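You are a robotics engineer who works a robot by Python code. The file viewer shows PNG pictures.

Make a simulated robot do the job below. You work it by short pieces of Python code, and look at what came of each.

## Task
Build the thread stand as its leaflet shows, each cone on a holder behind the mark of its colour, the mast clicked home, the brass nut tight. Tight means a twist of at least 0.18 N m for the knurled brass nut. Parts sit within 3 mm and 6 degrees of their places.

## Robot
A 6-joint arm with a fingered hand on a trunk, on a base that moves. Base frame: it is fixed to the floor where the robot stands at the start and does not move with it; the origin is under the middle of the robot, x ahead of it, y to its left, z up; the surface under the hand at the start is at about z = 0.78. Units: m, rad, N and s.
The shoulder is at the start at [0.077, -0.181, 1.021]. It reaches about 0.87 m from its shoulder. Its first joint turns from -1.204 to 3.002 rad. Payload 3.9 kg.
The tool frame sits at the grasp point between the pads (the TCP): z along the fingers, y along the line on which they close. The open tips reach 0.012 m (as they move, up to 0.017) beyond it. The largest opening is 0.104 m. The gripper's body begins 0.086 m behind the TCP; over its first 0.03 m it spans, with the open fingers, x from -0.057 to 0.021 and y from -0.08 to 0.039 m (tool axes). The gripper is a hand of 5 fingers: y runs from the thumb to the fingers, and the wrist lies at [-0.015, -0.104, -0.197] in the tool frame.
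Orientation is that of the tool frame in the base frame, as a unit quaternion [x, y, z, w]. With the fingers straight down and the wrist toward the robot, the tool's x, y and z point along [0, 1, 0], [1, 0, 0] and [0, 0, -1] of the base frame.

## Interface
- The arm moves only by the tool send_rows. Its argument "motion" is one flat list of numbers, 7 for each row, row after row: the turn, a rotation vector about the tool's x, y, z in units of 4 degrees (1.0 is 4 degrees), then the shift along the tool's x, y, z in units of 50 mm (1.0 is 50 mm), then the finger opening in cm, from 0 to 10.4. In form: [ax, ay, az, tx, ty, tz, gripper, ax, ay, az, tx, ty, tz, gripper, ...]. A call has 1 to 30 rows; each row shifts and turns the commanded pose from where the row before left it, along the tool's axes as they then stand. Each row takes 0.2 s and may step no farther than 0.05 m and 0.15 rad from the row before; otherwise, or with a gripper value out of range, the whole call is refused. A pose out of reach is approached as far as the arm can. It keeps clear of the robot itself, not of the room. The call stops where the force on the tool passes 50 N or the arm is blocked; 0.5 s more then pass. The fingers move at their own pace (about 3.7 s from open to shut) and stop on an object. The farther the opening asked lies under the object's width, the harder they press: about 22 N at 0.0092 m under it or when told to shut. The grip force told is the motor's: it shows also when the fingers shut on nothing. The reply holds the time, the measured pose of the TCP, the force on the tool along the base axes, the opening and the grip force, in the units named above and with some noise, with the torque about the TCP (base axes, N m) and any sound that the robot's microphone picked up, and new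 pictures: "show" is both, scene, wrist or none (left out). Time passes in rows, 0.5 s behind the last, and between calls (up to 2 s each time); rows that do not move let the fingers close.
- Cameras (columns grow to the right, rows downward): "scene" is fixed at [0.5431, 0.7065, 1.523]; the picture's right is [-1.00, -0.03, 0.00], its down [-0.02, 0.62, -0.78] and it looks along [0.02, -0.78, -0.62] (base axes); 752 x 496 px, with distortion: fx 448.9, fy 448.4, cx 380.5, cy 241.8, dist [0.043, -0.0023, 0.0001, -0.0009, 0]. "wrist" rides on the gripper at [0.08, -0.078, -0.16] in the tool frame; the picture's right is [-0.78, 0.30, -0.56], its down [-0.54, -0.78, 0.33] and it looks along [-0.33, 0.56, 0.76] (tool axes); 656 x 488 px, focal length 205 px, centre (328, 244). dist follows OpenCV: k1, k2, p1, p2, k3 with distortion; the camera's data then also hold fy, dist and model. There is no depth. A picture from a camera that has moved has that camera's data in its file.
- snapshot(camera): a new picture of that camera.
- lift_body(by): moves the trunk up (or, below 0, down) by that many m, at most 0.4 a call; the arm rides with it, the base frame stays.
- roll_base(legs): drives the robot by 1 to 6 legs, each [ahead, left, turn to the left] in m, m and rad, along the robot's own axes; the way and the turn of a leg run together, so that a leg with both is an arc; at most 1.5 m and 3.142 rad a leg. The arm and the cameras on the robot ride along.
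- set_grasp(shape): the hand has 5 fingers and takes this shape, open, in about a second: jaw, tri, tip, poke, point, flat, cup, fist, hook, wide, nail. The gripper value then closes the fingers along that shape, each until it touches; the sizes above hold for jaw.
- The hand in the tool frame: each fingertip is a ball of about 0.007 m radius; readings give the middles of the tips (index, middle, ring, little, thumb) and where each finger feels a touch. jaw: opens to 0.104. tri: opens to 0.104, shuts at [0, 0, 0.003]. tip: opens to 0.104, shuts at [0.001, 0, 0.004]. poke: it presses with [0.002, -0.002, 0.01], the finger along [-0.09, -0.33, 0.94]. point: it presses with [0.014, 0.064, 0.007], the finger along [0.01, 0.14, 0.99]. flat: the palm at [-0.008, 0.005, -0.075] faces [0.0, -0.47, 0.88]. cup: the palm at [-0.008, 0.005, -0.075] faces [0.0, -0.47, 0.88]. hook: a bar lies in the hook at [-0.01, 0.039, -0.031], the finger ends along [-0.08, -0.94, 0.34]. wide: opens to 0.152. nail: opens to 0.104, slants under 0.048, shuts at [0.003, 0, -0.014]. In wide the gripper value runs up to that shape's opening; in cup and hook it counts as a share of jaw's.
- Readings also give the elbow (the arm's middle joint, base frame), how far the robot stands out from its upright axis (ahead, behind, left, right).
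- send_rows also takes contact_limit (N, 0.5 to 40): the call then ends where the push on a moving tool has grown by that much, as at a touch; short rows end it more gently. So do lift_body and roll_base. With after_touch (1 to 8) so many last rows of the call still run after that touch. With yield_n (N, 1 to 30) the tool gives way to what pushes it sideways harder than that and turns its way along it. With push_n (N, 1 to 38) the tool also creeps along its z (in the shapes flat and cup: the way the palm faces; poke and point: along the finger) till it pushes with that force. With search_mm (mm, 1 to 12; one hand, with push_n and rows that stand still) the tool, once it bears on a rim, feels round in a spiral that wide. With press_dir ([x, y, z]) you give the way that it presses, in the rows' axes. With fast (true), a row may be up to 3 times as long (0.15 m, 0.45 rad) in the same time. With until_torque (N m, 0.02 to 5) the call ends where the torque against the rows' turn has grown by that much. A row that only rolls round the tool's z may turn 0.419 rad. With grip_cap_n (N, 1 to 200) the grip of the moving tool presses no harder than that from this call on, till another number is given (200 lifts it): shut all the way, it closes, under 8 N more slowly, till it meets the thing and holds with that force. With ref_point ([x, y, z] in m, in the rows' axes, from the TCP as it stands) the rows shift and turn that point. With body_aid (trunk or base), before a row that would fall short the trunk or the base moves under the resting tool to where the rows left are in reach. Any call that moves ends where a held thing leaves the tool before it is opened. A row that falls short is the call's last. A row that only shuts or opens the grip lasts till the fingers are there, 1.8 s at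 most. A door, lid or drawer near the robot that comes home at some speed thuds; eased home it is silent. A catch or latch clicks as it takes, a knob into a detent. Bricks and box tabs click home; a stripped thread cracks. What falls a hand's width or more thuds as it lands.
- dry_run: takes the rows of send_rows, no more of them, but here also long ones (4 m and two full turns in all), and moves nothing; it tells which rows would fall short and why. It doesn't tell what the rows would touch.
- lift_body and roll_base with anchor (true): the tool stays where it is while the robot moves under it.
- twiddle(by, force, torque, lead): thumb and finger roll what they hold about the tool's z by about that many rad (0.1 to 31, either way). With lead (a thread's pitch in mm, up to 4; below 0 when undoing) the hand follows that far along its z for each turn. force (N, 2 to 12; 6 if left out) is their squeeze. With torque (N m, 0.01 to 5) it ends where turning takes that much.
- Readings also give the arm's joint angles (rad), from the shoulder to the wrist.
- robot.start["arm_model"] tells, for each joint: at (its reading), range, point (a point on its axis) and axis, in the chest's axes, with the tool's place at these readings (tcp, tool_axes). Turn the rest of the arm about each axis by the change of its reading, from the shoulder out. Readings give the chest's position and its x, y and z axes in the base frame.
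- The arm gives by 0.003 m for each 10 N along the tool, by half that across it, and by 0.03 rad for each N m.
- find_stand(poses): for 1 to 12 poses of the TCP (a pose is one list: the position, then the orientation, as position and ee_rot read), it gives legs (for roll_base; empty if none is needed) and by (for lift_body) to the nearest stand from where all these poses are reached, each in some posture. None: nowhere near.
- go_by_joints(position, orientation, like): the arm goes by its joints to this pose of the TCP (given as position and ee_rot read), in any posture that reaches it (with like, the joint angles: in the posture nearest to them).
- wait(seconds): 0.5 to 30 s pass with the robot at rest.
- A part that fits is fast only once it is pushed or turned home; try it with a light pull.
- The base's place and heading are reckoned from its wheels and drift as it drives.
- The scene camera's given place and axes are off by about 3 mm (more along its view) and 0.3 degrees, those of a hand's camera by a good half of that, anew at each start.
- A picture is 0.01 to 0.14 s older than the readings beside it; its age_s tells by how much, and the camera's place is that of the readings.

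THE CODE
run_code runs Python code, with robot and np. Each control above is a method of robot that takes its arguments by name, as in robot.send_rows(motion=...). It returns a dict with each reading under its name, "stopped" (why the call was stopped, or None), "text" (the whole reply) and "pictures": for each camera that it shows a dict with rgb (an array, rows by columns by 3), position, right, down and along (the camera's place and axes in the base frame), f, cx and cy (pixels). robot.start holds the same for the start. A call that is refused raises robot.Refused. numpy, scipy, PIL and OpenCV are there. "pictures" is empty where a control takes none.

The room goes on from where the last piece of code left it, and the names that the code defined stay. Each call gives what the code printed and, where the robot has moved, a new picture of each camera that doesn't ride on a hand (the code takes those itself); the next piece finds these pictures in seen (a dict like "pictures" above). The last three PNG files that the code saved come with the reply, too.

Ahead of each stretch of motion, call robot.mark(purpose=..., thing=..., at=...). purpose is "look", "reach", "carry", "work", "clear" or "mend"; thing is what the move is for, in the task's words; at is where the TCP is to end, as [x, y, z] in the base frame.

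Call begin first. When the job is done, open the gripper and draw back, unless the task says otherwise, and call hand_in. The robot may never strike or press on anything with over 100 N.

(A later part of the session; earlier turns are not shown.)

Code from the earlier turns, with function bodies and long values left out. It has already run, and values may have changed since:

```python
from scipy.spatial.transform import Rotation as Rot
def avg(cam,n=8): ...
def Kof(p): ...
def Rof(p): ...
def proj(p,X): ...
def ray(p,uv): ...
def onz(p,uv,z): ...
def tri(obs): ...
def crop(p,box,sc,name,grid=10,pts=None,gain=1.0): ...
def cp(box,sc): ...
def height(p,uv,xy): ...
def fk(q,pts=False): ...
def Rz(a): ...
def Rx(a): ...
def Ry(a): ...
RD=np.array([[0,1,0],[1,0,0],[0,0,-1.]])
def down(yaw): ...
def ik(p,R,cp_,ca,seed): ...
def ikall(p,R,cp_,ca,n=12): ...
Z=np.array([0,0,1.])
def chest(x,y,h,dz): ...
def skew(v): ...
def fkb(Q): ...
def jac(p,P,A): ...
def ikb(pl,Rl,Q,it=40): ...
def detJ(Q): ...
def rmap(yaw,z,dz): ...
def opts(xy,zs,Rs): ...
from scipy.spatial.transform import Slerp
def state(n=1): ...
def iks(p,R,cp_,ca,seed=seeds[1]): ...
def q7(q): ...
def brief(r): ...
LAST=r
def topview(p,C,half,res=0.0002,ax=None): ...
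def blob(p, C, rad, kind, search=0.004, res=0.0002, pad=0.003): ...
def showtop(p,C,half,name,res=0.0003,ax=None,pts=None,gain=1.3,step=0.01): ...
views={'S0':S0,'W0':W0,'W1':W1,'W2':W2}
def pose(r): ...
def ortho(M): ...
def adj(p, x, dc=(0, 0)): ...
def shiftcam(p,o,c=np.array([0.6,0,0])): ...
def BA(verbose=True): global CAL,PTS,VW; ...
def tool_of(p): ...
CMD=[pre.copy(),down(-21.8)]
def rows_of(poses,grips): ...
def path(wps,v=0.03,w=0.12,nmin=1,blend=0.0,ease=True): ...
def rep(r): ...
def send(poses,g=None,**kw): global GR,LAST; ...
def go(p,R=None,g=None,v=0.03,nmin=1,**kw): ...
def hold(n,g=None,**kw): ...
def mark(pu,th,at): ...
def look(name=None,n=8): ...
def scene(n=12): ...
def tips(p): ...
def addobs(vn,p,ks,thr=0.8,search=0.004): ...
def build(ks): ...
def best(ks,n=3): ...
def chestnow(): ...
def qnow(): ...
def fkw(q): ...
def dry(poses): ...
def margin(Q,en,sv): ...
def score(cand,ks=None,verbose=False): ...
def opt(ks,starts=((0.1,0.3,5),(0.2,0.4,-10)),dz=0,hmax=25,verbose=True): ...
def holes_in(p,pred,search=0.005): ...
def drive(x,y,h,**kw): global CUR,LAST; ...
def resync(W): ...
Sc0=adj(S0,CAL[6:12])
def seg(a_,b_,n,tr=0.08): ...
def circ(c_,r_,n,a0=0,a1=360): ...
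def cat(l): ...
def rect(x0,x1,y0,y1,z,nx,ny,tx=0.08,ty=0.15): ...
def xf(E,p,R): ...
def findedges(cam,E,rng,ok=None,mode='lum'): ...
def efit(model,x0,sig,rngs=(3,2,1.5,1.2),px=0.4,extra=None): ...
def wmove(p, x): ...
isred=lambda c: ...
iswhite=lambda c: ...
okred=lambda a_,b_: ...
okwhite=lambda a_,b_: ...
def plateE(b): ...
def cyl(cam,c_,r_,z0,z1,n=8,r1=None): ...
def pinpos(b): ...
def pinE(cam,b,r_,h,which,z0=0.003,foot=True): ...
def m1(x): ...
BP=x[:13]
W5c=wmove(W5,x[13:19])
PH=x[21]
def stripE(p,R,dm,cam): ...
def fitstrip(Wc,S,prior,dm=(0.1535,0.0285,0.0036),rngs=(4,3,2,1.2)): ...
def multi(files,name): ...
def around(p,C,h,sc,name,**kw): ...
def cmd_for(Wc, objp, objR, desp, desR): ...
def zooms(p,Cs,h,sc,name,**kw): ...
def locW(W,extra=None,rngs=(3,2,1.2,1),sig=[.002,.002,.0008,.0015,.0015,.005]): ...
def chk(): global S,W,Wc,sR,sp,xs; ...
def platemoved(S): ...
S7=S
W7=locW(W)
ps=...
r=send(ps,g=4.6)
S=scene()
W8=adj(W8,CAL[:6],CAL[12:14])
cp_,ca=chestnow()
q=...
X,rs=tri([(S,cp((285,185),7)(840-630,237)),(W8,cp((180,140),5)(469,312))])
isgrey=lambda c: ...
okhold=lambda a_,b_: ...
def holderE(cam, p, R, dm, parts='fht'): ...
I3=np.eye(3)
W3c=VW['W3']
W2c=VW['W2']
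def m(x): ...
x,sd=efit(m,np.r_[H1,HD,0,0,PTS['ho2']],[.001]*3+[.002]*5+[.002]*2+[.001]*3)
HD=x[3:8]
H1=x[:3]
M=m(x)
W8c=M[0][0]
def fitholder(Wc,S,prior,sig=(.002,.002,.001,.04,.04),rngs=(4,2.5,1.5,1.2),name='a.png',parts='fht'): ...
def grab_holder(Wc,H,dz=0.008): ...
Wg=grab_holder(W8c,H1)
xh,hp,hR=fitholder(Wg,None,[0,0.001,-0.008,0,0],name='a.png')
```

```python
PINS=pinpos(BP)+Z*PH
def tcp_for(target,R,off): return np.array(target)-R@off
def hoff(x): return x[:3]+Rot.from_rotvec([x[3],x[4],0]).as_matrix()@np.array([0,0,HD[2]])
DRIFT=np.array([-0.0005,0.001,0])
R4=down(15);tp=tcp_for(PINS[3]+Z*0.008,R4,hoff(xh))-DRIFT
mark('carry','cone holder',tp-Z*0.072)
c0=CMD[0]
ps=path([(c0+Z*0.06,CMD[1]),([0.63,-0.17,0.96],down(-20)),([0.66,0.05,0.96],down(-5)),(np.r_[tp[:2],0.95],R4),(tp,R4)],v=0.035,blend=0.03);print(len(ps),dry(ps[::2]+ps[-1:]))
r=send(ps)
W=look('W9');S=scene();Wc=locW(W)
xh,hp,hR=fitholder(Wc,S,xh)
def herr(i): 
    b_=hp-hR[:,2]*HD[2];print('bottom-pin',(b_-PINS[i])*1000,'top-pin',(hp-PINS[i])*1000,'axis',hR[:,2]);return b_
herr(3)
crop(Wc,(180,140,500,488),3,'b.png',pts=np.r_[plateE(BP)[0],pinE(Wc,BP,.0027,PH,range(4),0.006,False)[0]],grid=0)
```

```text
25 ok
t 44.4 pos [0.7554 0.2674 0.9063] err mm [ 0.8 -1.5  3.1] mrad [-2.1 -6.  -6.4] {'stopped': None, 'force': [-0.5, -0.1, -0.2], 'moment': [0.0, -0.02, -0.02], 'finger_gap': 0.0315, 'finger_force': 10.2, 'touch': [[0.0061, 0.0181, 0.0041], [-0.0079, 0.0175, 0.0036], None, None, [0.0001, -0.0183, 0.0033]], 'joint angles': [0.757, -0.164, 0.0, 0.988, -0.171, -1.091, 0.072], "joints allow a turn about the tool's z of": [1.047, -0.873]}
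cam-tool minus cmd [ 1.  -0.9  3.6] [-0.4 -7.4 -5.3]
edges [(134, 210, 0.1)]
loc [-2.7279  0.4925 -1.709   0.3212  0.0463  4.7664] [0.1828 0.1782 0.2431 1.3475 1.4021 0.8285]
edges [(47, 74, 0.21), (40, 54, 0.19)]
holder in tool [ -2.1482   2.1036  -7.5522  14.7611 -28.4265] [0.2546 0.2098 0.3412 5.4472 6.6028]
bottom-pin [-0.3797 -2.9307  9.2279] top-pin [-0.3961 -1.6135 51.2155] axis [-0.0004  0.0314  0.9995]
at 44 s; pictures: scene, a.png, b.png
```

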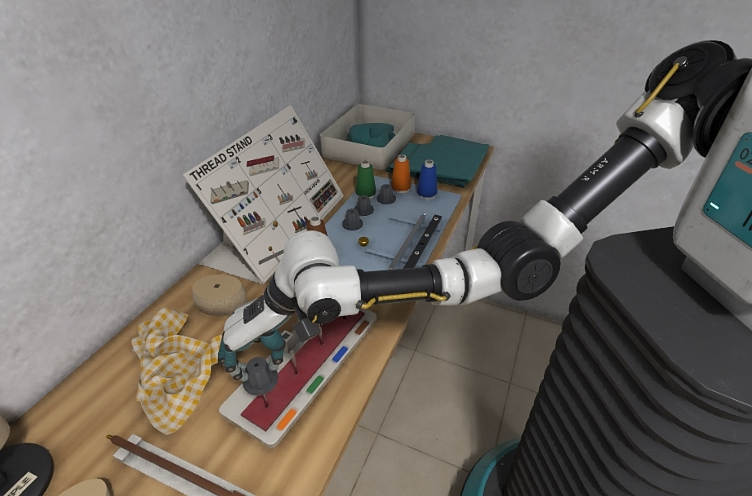

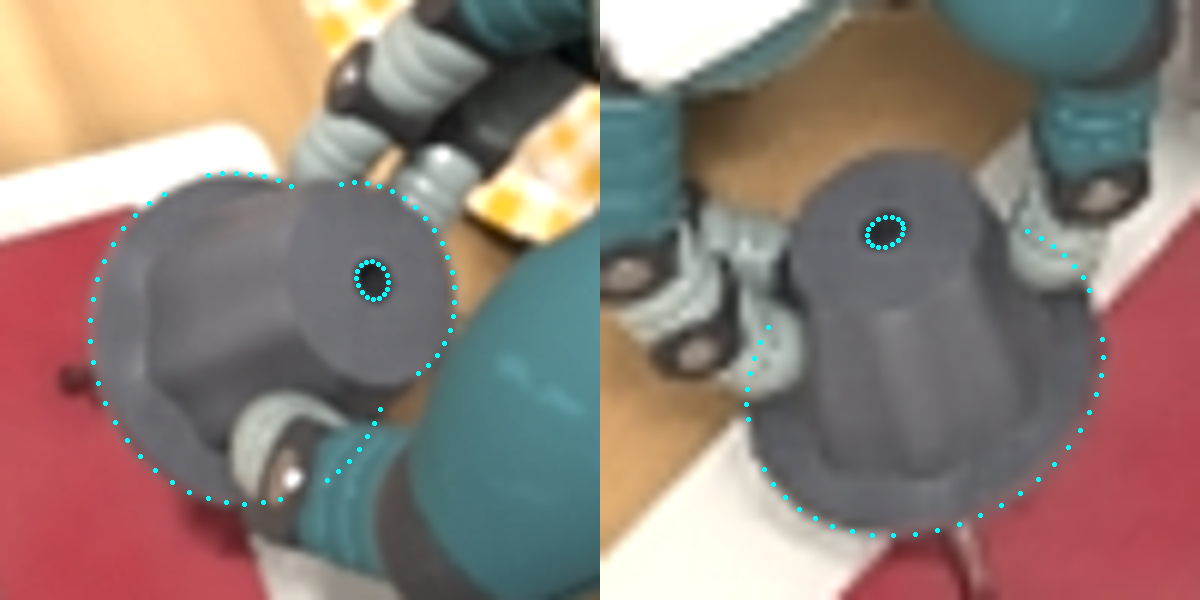

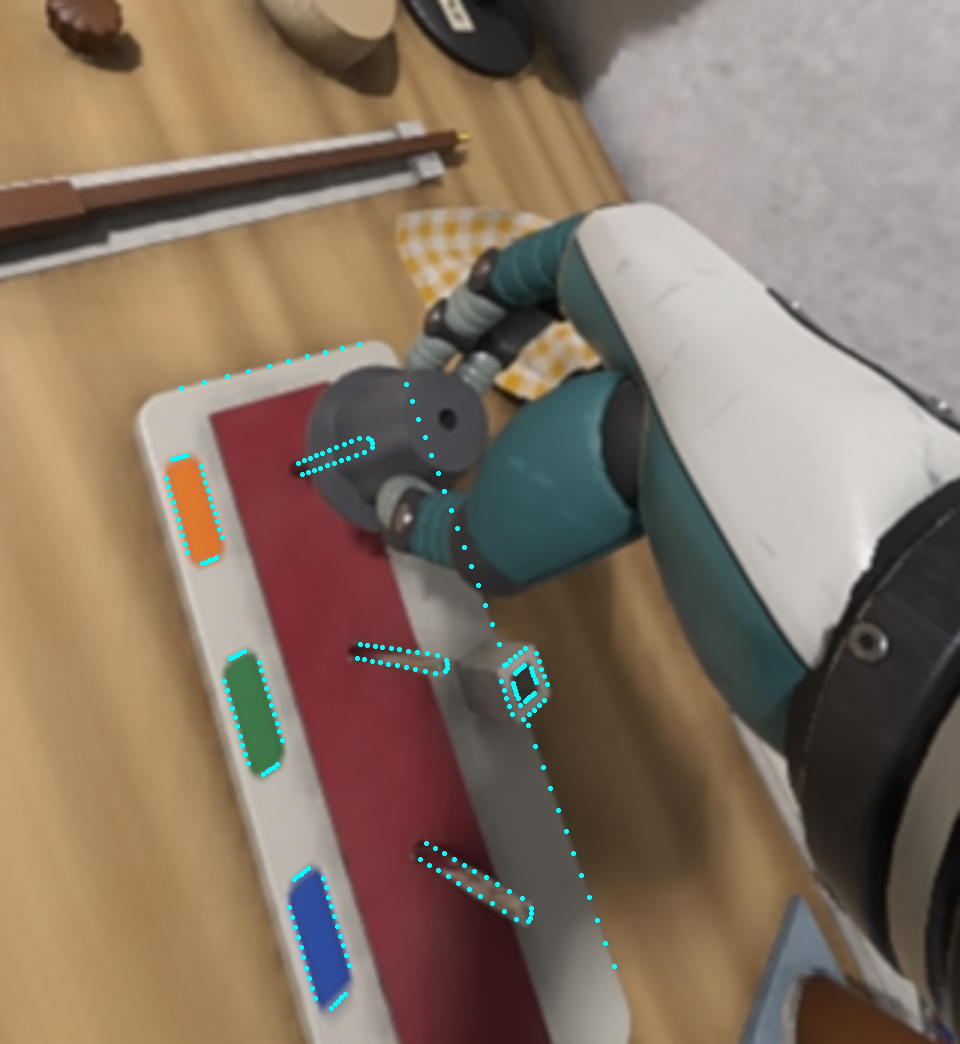

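```python
W9=Wc;S9=S
def vw(n): return adj(views[n],CAL[:6],CAL[12:14])
WS=[W5c,locW(vw('W6')),W7,W9]
okpin=lambda a_,b_:isred(a_)|iswhite(a_)
def m1(x):
    E=plateE(x[:13]);out=[(Sc0,E,okwhite),(Sc0,pinE(Sc0,x,x[13],x[15],range(4)),okwhite)]
    for i,w_ in enumerate(WS):
        w_=wmove(w_,x[16+6*i:22+6*i]);out.append((w_,E,okwhite))
        wh={0:[3],2:[1,2,3],3:[1,2]}.get(i)
        if wh: out.append((w_,pinE(w_,x,x[14],x[15],wh,0.02,False),okpin))
    return out
x,sd=efit(m1,np.r_[BP,.0028,.0027,PH,np.zeros(24)],[.001,.001,.0003,.003]+[.001]*9+[.0003,.0003,.001]+[.001,.001,.001,.002,.002,.002]*4,rngs=(1.5,1,1))
print((x[:13]-BP)*1000,x[13:16]*1000,sd[:16]*1000);print(x[16:].reshape(-1,6)*1000)
BP=x[:13];PH=x[15];PINS=pinpos(BP)+Z*PH;Wc=wmove(W9,x[34:40])
xh,hp,hR=fitholder(Wc,None,xh);herr(3)
xh,hp,hR=fitholder(Wc,S,xh);herr(3)
```

```text
edges [(102, 210, 0.1)]
loc [ 0.2938  0.9778 -0.4815  0.1247 -0.2414  2.9532] [0.1415 0.1765 0.2182 1.3515 1.4287 0.6268]
edges [(179, 210, 0.1), (94, 112, 0.15), (120, 210, 0.1), (20, 24, 0.16), (103, 210, 0.1), (187, 210, 0.1), (51, 72, 0.3), (141, 210, 0.09), (36, 48, 0.37)]
[ 0.023   0.0329  0.0275 -0.1057 -0.0362 -0.0503  0.0319  0.4644  0.0058 -0.3716 -0.5505 -0.0114  0.0745] [ 2.858   2.9771 67.9981] [0.097  0.1903 0.2401 0.6265 0.1317 0.1632 0.0984 0.0585 0.0268 0.1816 0.2695 0.0795 0.0781 0.0883 0.0527 0.2843]
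[[-0.0858 -0.0109  0.1119  0.0123 -0.2148 -0.0542]
 [-0.0387 -0.0039 -0.1548  0.4739 -0.6666  0.0108]
 [-0.0275 -0.0254 -0.0222  0.6021 -0.3484  0.162 ]
 [ 0.3351  0.3687 -0.4103 -1.6624  0.655  -0.731 ]]
edges [(48, 74, 0.17)]
holder in tool [ -1.9662   1.9377  -7.7839  14.9523 -32.6143] [0.3484 0.3302 0.5413 6.3566 7.5462]
bottom-pin [-0.2744 -2.6861  9.2044] top-pin [-0.2998 -1.1272 51.1837] axis [-0.0006  0.0371  0.9993]
edges [(49, 74, 0.21), (40, 54, 0.19)]
holder in tool [ -1.8976   1.7105  -8.1945  13.2887 -31.4634] [0.2537 0.2086 0.3429 5.2977 6.2443]
bottom-pin [-0.4592 -2.613   9.6111] top-pin [-0.5397 -1.1187 51.5926] axis [-0.0019  0.0356  0.9994]
at 44 s; pictures: a.png
```

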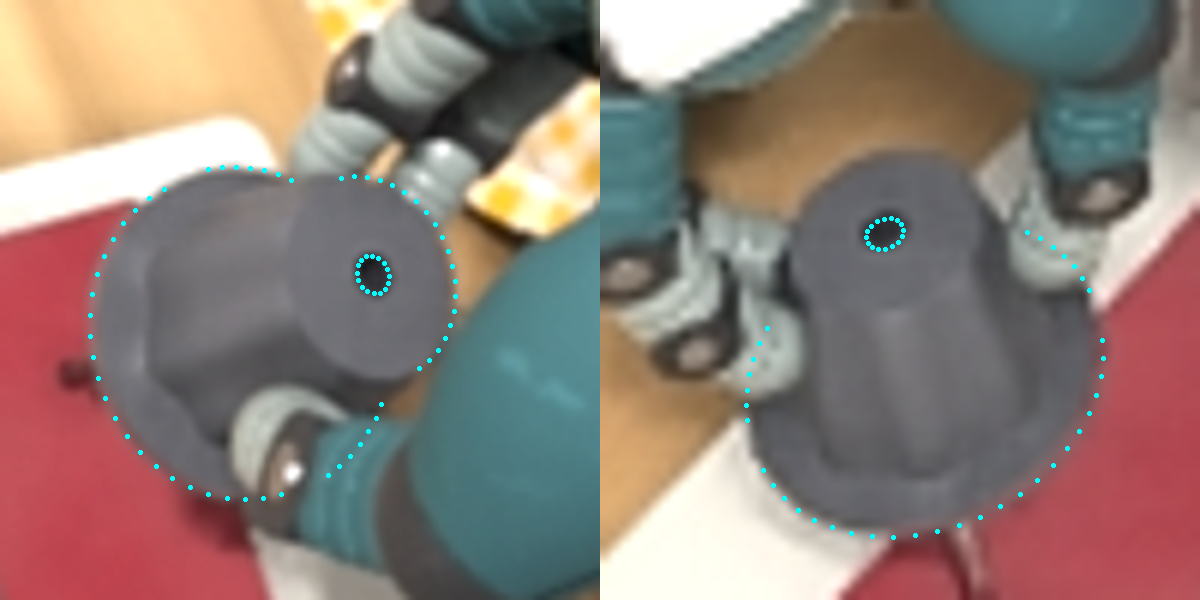

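```python
def upright(R):
    a_=np.cross(R[:,2],Z);return Rot.from_rotvec(a_).as_matrix()@R
def hcmd(i,h): return cmd_for(Wc,hp-hR[:,2]*HD[2],hR,PINS[i]+Z*h,upright(hR))
def hchk(i,useS=True,parts='fht'):
    global W,S,Wc,xh,hp,hR
    W=look();S=scene();Wc=locW(W,sig=[.003,.003,.0015,.002,.002,.006])
    xh,hp,hR=fitholder(Wc,S if useS else None,xh,parts=parts);return herr(i)-PINS[i]
tp,tR=hcmd(3,0.002)
r=send([(tp+Z*0.003,tR),(tp,tR)])
er=hchk(3)
```

```text
t 45.3 pos [0.7548 0.2683 0.8964] err mm [-0.3 -2.   0.8] mrad [ 2.  -5.5 -6.3] {'stopped': None, 'force': [-0.5, -0.6, 0.8], 'moment': [0.02, 0.01, 0.02], 'finger_gap': 0.0315, 'finger_force': 9.5, 'touch': [[0.0062, 0.0176, 0.0039], [-0.0069, 0.0181, 0.0037], None, None, [0.0003, -0.0177, 0.0034]], 'joint angles': [0.747, -0.152, 0.0, 0.979, -0.126, -1.061, 0.073], "joints allow a turn about the tool's z of": [1.047, -0.873]}
cam-tool minus cmd [-0.7  0.8  0.1] [ 3.9 -6.8 -4.2]
edges [(141, 210, 0.1)]
loc [-1.7503 -0.4587 -0.4682 -1.7911 -0.0683  3.4208] [0.2073 0.1825 0.2627 1.6621 1.7695 0.8647]
edges [(50, 74, 0.21), (40, 54, 0.19)]
holder in tool [ -2.0629   1.7123  -8.1126  10.63   -30.7721] [0.2577 0.1999 0.3295 5.4095 6.5932]
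bottom-pin [-0.9477  0.4079  0.0864] top-pin [-1.0561  0.1898 42.0938] axis [-0.0026 -0.0052  1.    ]
at 45 s; pictures: scene, a.png
```

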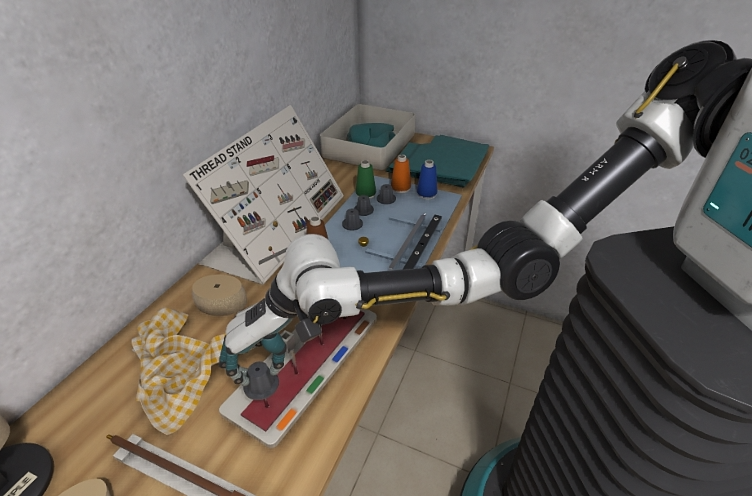

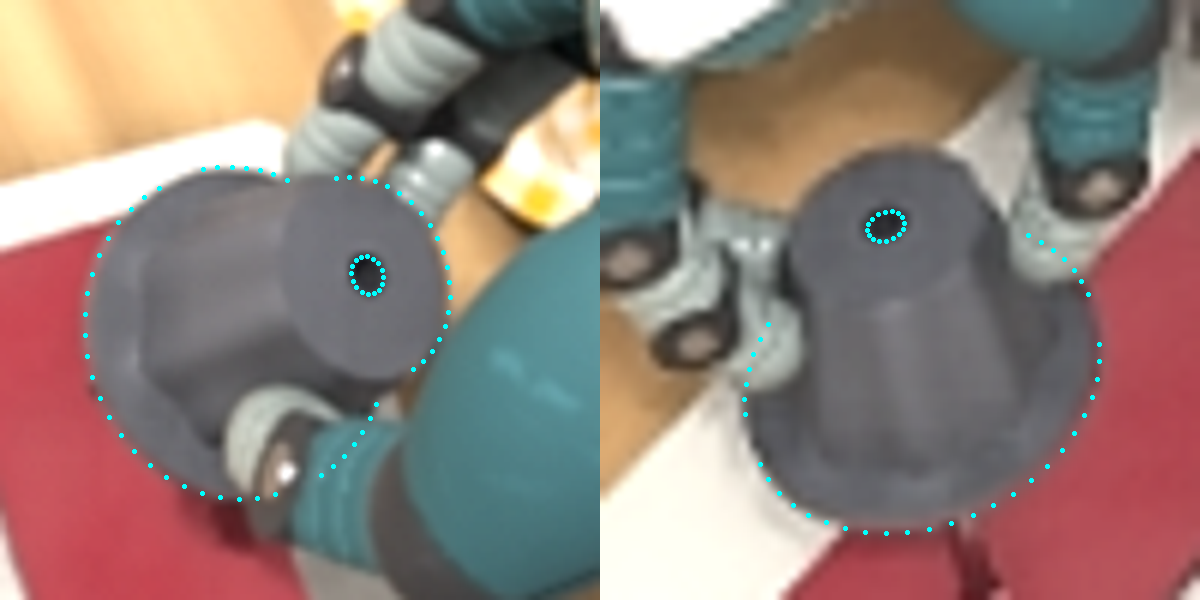

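```python
tp=CMD[0]-np.r_[er[:2],0]
r=send([(tp-Z*k,CMD[1]) for k in (0,0.001,0.003,0.006,0.010,0.015)],contact_limit=3)
er=hchk(3)
```

```text
t 47.0 pos [0.7561 0.2694 0.8815] err mm [ 0.  -0.5  0.9] mrad [ 2.  -5.5 -6.3] {'stopped': None, 'force': [0.8, -1.3, 0.0], 'moment': [-0.02, -0.05, 0.02], 'finger_gap': 0.0318, 'finger_force': 10.2, 'touch': [[0.0073, 0.0184, 0.0043], [-0.0067, 0.0159, 0.0039], None, None, [-0.0004, -0.0186, 0.0036]], 'joint angles': [0.745, -0.15, 0.0, 0.935, -0.126, -1.014, 0.077], "joints allow a turn about the tool's z of": [1.047, -0.698]}
cam-tool minus cmd [0.2 0.9 1.1] [ 4.5 -7.1 -4.6]
edges [(127, 210, 0.1)]
loc [-3.2294 -0.4389 -1.1791 -1.5349  0.5255  4.3777] [0.1841 0.1655 0.2574 1.6351 1.7588 0.8794]
edges [(47, 74, 0.28), (41, 54, 0.18)]
holder in tool [ -1.2527   1.5672  -8.204    4.8771 -57.4732] [0.2651 0.2035 0.3422 5.1768 6.4016]
bottom-pin [ -0.4335  -0.1639 -14.4983] top-pin [-1.053   0.6024 27.4983] axis [-0.0147  0.0182  0.9997]
at 47 s; pictures: scene, a.png
```

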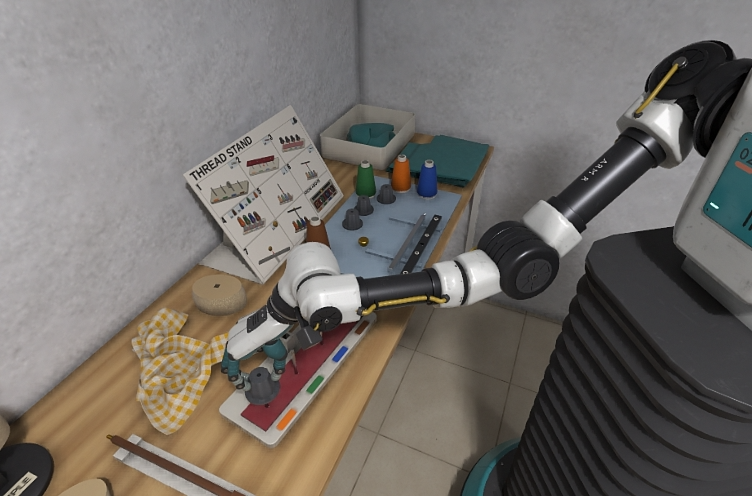

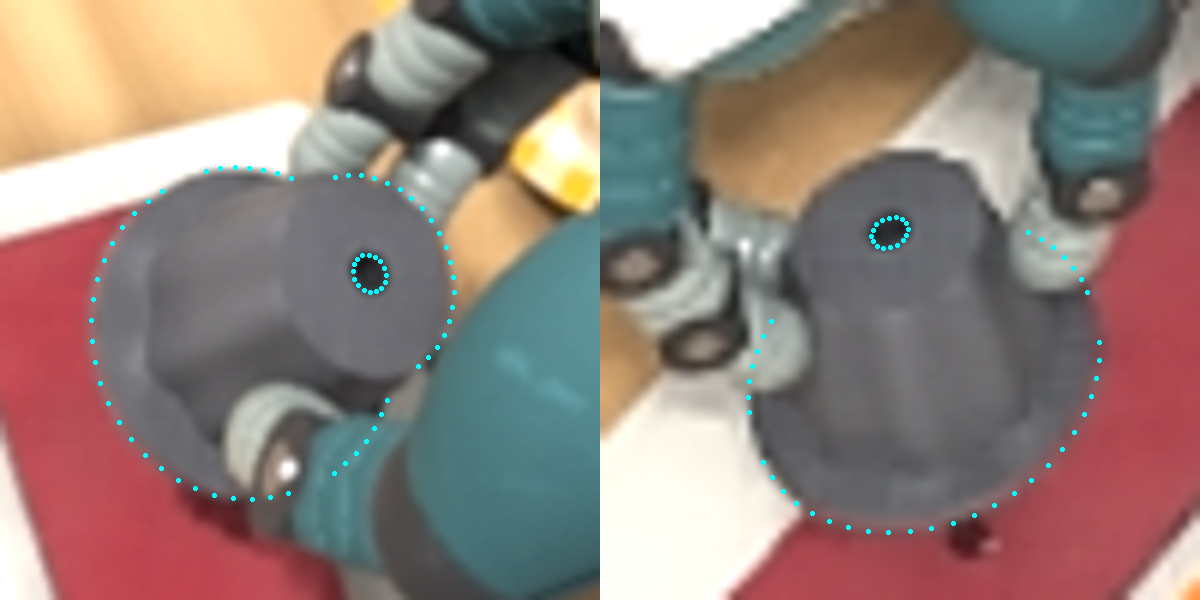

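```python
tp=CMD[0]+[0.0006,-0.0008,0]
r=send([(tp-Z*k,CMD[1]) for k in np.r_[np.linspace(0.004,0.047,10),0.049,0.0505]],contact_limit=4)
er=hchk(3,parts='ft')
```

```text
t 50.1 pos [0.7568 0.269  0.8345] err mm [0. 0. 0.] mrad [0. 0. 0.] {'stopped': "stopped in row 12: the force on the tool changed by as much as was asked; the commanded pose now lies on the row's line, as far along as the tool got", 'force': [-1.2, -1.8, -0.1], 'moment': [0.01, 0.01, 0.01], 'finger_gap': 0.0309, 'finger_force': 11.0, 'touch': [[0.0073, 0.0175, 0.0036], [-0.0058, 0.0168, 0.005], None, None, [-0.0002, -0.0186, 0.0037]], 'joint angles': [0.775, -0.136, 0.0, 0.719, -0.127, -0.829, 0.099], "joints allow a turn about the tool's z of": [0.698, -0.524], 'stopped in row 12': "the force on the tool changed by as much as was asked; the commanded pose now lies on the row's line, as far along as the tool got"}
cam-tool minus cmd [ 1.2  1.8 -2.5] [ 1.4 -0.7  0.6]
edges [(112, 210, 0.1)]
loc [-2.956  -0.6292 -0.2752 -0.3289 -0.196   5.1037] [0.1141 0.1112 0.2134 1.4768 1.6557 0.9866]
edges [(38, 58, 0.26), (39, 54, 0.63)]
holder in tool [   0.1469   -0.4886   -9.3937  -48.2586 -104.9606] [0.3618 0.2889 0.4393 7.0864 8.0782]
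bottom-pin [  1.9467  -0.8932 -61.9486] top-pin [ -1.3292   1.2179 -20.1216] axis [-0.078   0.0503  0.9957]
at 50 s; pictures: scene, a.png
```

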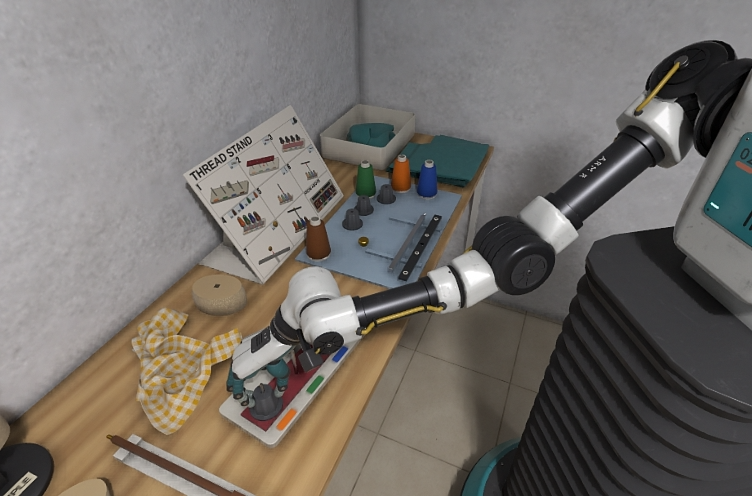

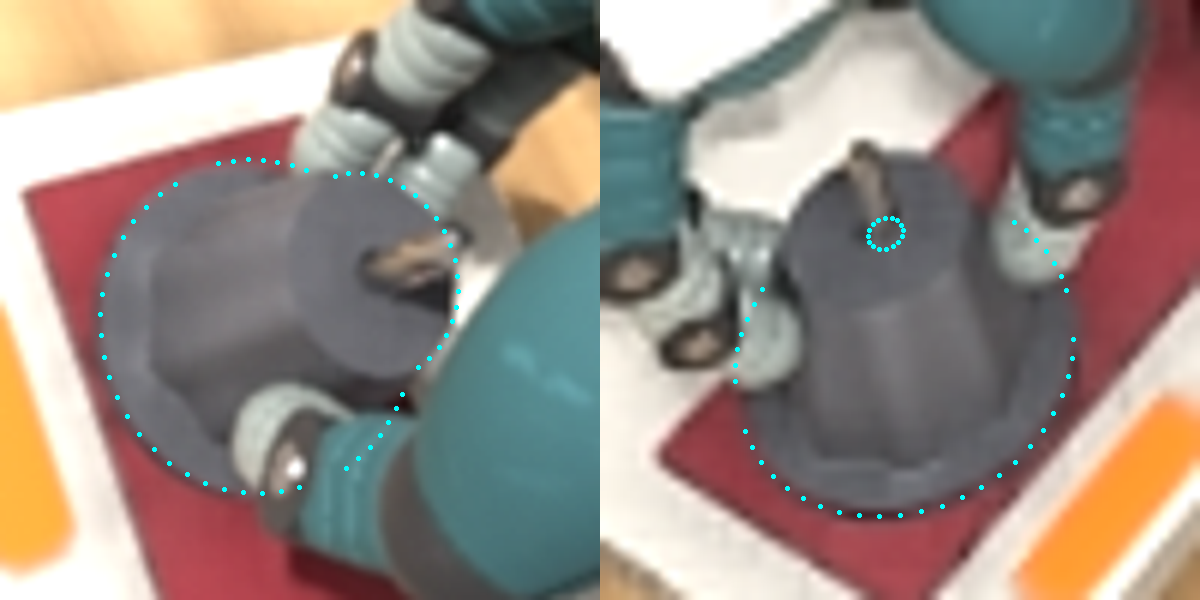

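```python
def release_and_go(g,H,yaw,thing,mid,g2,zt=0.96,above=0.04,rise=0.07):
    c0=CMD[0].copy();mark('clear',thing[0],c0+Z*rise)
    hold(1,g=g)
    R2=down(yaw) if np.isscalar(yaw) else yaw;sl=Slerp([0,1],Rot.from_matrix([CMD[1],R2]))
    wps=[(c0+Z*rise,CMD[1])]+[(np.r_[m_,zt],sl(f_).as_matrix()) for m_,f_ in mid]+[(np.r_[H[:2],max(zt-0.02,H[2]+above+0.02)],R2),(H+Z*above,R2)]
    ps=path(wps,v=0.035,blend=0.025);d_=dry(ps[::2]+ps[-1:]);print(len(ps),d_)
    if d_!='ok': return
    mark('reach',thing[1],H)
    return send(ps,g=[g]*4+[g2]*(len(ps)-4))
def see_holder(H):
    W=look()
    def m(x): W_=wmove(W,np.r_[x,0,0,0]);return [(W_,holderE(W_,H,I3,HD),okhold)]
    x,sd=efit(m,np.zeros(3),[.003,.003,.001],(4,2.5,1.5,1.2));print('loc',x*1000,sd*1000);M=m(x)[0]
    crop(M[0],(180,140,480,400),4,'b.png',pts=np.r_[M[1][0],tips(M[0])],gain=1.5,grid=0);return M[0]
H2=PTS['ho2']
r=release_and_go(4.6,H2,-30,('cone holder','cone holder'),[((0.73,0.22),0.1),((0.63,-0.15),0.8)],4.6)
Wc=see_holder(H2);S=scene();platemoved(S);crop(S,(210,270,390,455),5,'c.png',grid=0)
```

```text
t 51.5 pos [0.7564 0.2696 0.8327] err mm [-0.4  0.6 -1.8] mrad [0. 0. 0.] {'stopped': None, 'force': [-0.1, 0.3, 0.4], 'mean force': [-0.28, -0.36, 0.41], 'moment': [-0.01, -0.01, -0.01], 'finger_gap': 0.0456, 'finger_force': 0.1, 'joint angles': [0.775, -0.136, 0.0, 0.717, -0.126, -0.827, 0.099], "joints allow a turn about the tool's z of": [0.698, -0.524]}
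27 ok
t 57.3 pos [ 0.6481 -0.2991  0.867 ] err mm [ 1.1 -2.4 -0.4] mrad [-2.   3.5  4.5] {'stopped': None, 'force': [0.2, -0.5, 0.3], 'moment': [0.03, -0.04, 0.0], 'finger_gap': 0.0456, 'finger_force': 0.1, 'joint angles': [0.241, 0.846, 0.0, 1.119, 0.504, -0.916, 0.529], "joints allow a turn about the tool's z of": [1.222, -0.698]}
cam-tool minus cmd [ 0.8 -1.4 -1.4] [-1.5  2.5  6.5]
edges [(68, 74, 0.11)]
loc [ 1.813  -0.0798 -0.4881] [0.0971 0.2268 0.4794]
edges [(181, 210, 0.1)]
plate moved [ 0.2323  0.3922 -1.1128] [0.0949 0.1132 0.9415]
at 57 s; pictures: scene, b.png, c.png
```

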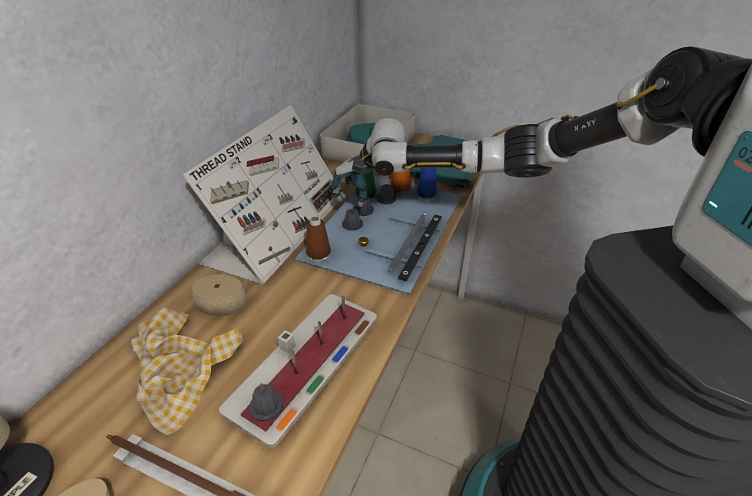

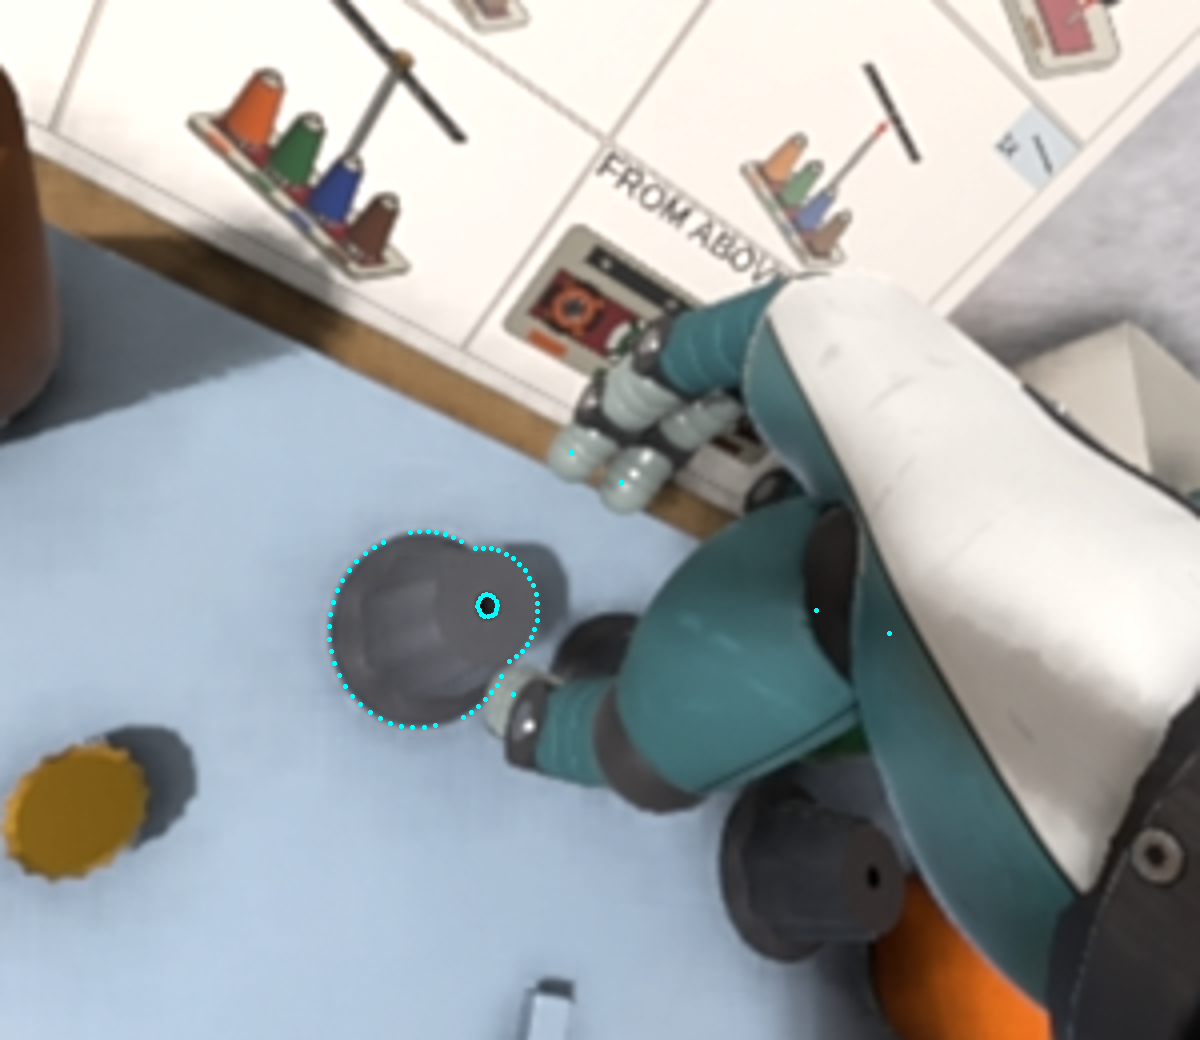

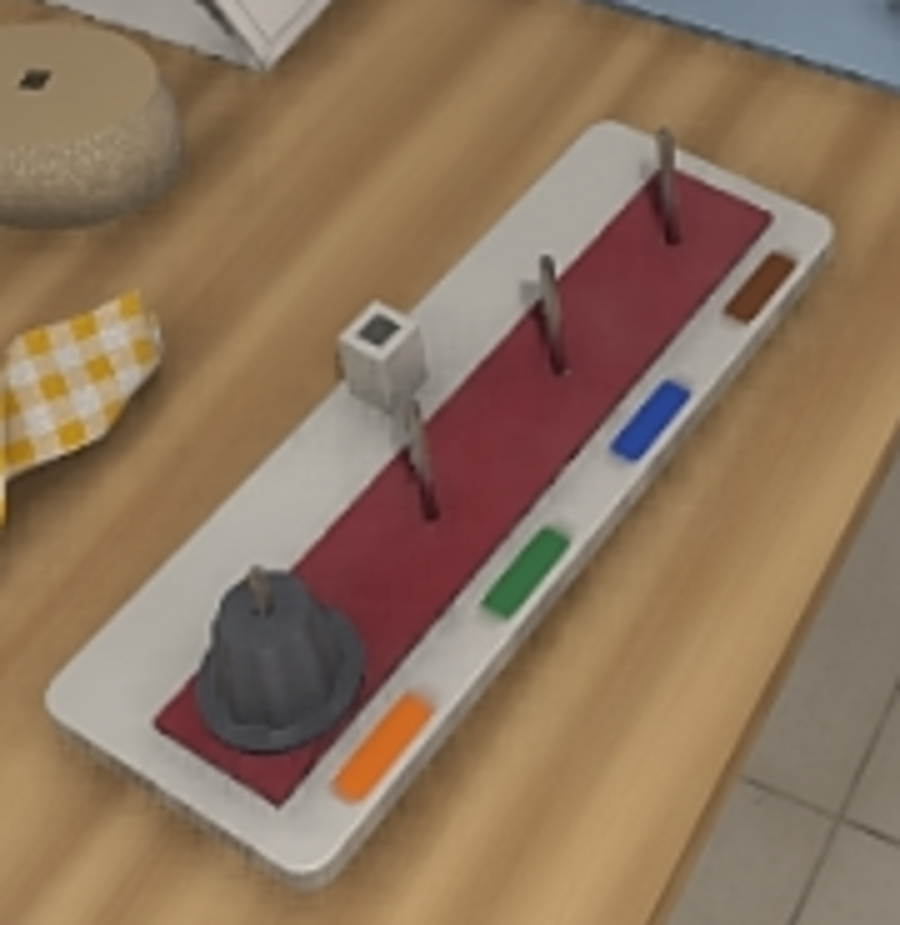

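```python
Wg=grab_holder(Wc,H2)
xh,hp,hR=fitholder(Wg,None,[-0.001,0.001,-0.008,0,0],name='b.png')
def carry_holder(i,yaw,mid):
    R2=down(yaw);tp=tcp_for(PINS[i]+Z*0.007,R2,hoff(xh))-DRIFT
    mark('carry','cone holder',tp-Z*0.071);c0=CMD[0];sl=Slerp([0,1],Rot.from_matrix([CMD[1],R2]))
    ps=path([(c0+Z*0.07,CMD[1])]+[(np.r_[m_,0.96],sl(f_).as_matrix()) for m_,f_ in mid]+[(np.r_[tp[:2],0.95],R2),(tp,R2)],v=0.035,blend=0.03);d_=dry(ps[::2]+ps[-1:]);print(len(ps),d_)
    if d_=='ok': send(ps);return hchk(i)
DRIFT=np.array([-0.001,-0.0005,0.001])
if 0.027<LAST['finger_gap']<0.036: er=carry_holder(2,15,[((0.62,-0.2),0.15),((0.65,0.03),0.65)])
```

```text
t 58.7 pos [ 0.6463 -0.2966  0.8205] err mm [ 2.6 -1.5 -0.8] mrad [-2.7  0.7  4.5] {'stopped': None, 'force': [-0.4, -0.9, 0.0], 'moment': [0.0, 0.0, 0.01], 'finger_gap': 0.0456, 'finger_force': 0.0, 'joint angles': [0.297, 0.763, 0.0, 0.958, 0.452, -0.803, 0.464], "joints allow a turn about the tool's z of": [0.873, -0.524]}
t 60.3 pos [ 0.6461 -0.2967  0.8206] err mm [ 2.4 -1.6 -0.7] mrad [-2.7  0.7  4.5] {'stopped': None, 'force': [-0.1, -0.2, -0.2], 'mean force': [-0.08, -0.22, 0.24], 'moment': [-0.02, 0.01, -0.01], 'finger_gap': 0.0306, 'finger_force': 9.1, 'touch': [[0.0064, 0.0174, 0.0058], [-0.0074, 0.0166, 0.0037], None, None, [-0.0008, -0.0195, 0.0039]], 'joint angles': [0.297, 0.763, 0.0, 0.958, 0.45, -0.805, 0.466], "joints allow a turn about the tool's z of": [0.873, -0.524]}
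[[0.0075, 0.0214, 0.0042], [-0.008, 0.0214, 0.0045], [-0.0255, -0.0072, -0.0625], [-0.0359, -0.0071, -0.0685], [-0.0001, -0.0238, 0.003]]
cam-tool minus cmd [ 3.6 -2.5 -0.8] [-2.9  0.5  6.9]
edges [(65, 74, 0.11)]
holder in tool [-1.6097  0.0498 -7.3751 -7.7385 -4.2176] [0.3357 0.2956 0.4935 5.3266 7.5721]
24 ok
t 65.6 pos [0.7168 0.2004 0.9029] err mm [ 0.2 -0.8  1. ] mrad [-2.8 -0.4  6.4] {'stopped': None, 'force': [-0.2, -0.5, 0.7], 'moment': [-0.04, 0.0, 0.0], 'finger_gap': 0.03, 'finger_force': 9.6, 'touch': [[0.007, 0.0167, 0.0049], [-0.0067, 0.0153, 0.0042], None, None, [-0.0004, -0.019, 0.0036]], 'joint angles': [0.572, -0.065, 0.0, 1.325, -0.051, -1.243, -0.023], "joints allow a turn about the tool's z of": [1.571, -1.222]}
cam-tool minus cmd [ 0.6 -0.1  0.5] [-3.1  0.4  6.7]
edges [(144, 210, 0.09)]
loc [-2.4504  0.7767 -1.2724 -0.6771  0.338   2.91  ] [0.1918 0.1858 0.2021 1.3968 1.5786 0.6182]
edges [(54, 74, 0.2), (41, 54, 0.2)]
holder in tool [-1.5228  0.0326 -7.4597 -3.2127 -5.9076] [0.2375 0.1902 0.3004 4.9174 6.2112]
bottom-pin [-1.0523  0.9948  5.2904] top-pin [-1.2184  1.3562 47.2967] axis [-0.004   0.0086  1.    ]
at 66 s; pictures: scene, b.png, a.png
```

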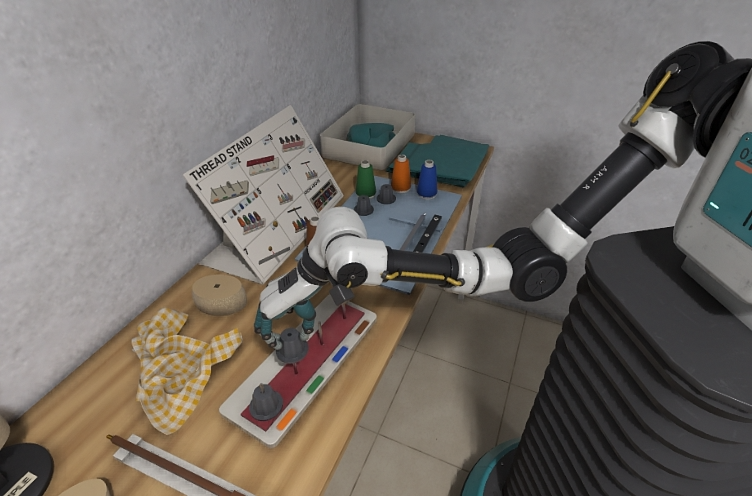

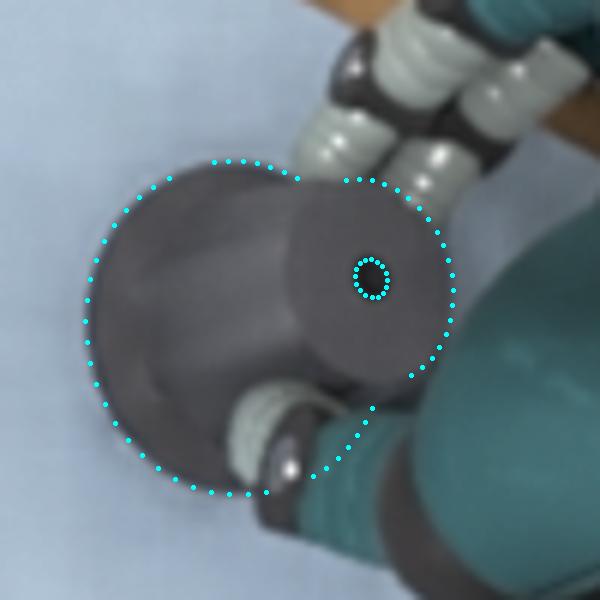

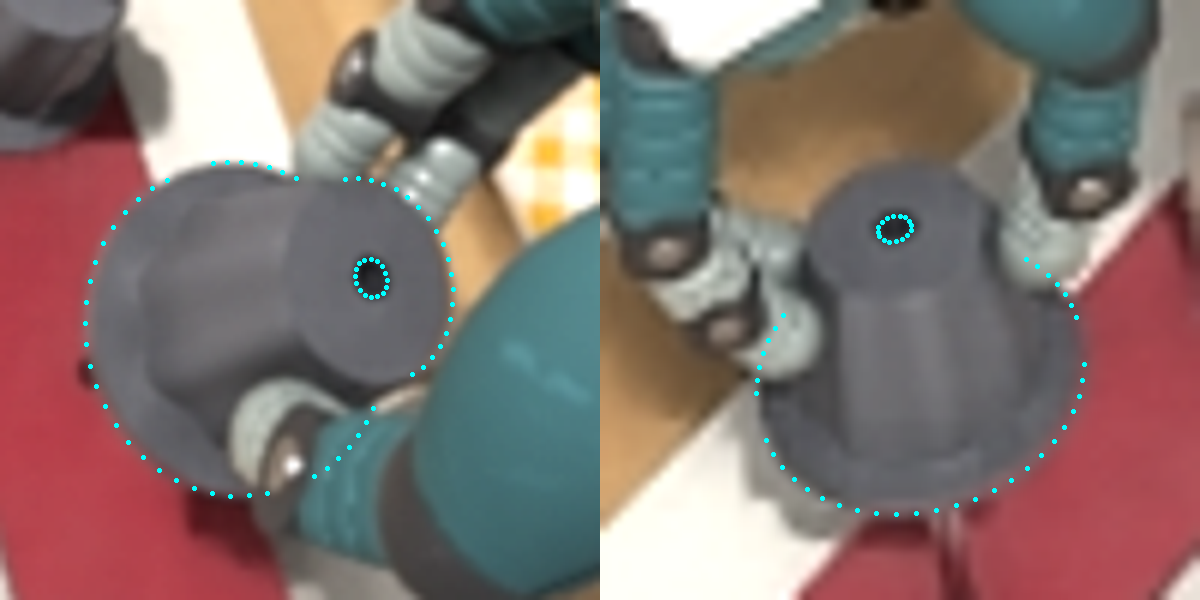

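```python
def insert_holder(i,useS=True):
    tp,tR=hcmd(i,0.0015)
    send([(tp+Z*0.0015,tR),(tp,tR)]);er=hchk(i,useS)
    if np.linalg.norm(er[:2])>0.002: return
    tp=CMD[0]-np.r_[er[:2],0];D=0.064+er[2]
    return send([(tp-Z*k,CMD[1]) for k in np.r_[0,0.0015,0.0035,0.0065,np.linspace(0.011,D-0.003,12),D-0.001,D+0.001]],contact_limit=4)
r=insert_holder(2)
W=look();crop(W,(200,180,420,380),4,'b.png',grid=0,gain=1.3);crop(scene(),(210,270,390,455),5,'c.png',grid=0)
```

```text
t 66.3 pos [0.7175 0.1998 0.8987] err mm [-0.2 -0.1  0.6] mrad [-2.9  6.8  4.8] {'stopped': None, 'force': [-0.5, 0.0, 0.0], 'moment': [0.0, -0.03, -0.01], 'finger_gap': 0.03, 'finger_force': 9.7, 'touch': [[0.0056, 0.0168, 0.0056], [-0.007, 0.0163, 0.0043], None, None, [-0.0006, -0.0184, 0.0033]], 'joint angles': [0.579, -0.056, 0.0, 1.309, -0.031, -1.239, -0.021], "joints allow a turn about the tool's z of": [1.571, -1.222]}
cam-tool minus cmd [ 0.  -1.8 -0.6] [-3.9  5.   6.6]
edges [(146, 210, 0.09)]
loc [-2.1017  2.3073 -0.067  -0.5103  0.8025  2.7356] [0.1835 0.1741 0.1952 1.3457 1.5628 0.5926]
edges [(55, 74, 0.21), (40, 54, 0.13)]
holder in tool [-1.7057  0.1657 -7.2058 -5.1649 -6.3716] [0.2479 0.192  0.3064 4.9237 6.3496]
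bottom-pin [-0.138  -0.2963  1.3638] top-pin [-0.0093 -0.2733 43.3718] axis [0.0031 0.0005 1.    ]
t 70.7 pos [0.7172 0.2    0.8349] err mm [0. 0. 0.] mrad [0. 0. 0.] {'stopped': "stopped in row 18: the force on the tool changed by as much as was asked; the commanded pose now lies on the row's line, as far along as the tool got", 'force': [-0.4, -0.2, 2.0], 'moment': [0.01, -0.04, 0.01], 'finger_gap': 0.0276, 'finger_force': 9.8, 'touch': [[0.007, 0.0174, 0.0052], [-0.0085, 0.0157, 0.0051], None, None, [-0.0022, -0.0186, 0.0039]], 'joint angles': [0.555, -0.054, 0.0, 1.134, -0.031, -1.042, -0.016], "joints allow a turn about the tool's z of": [1.396, -1.047], 'stopped in row 18': "the force on the tool changed by as much as was asked; the commanded pose now lies on the row's line, as far along as the tool got"}
cam-tool minus cmd [ 1.1 -0.2 -0.9] [-2.2  0.7  0.4]
at 71 s; pictures: scene, a.png, b.png, c.png
```

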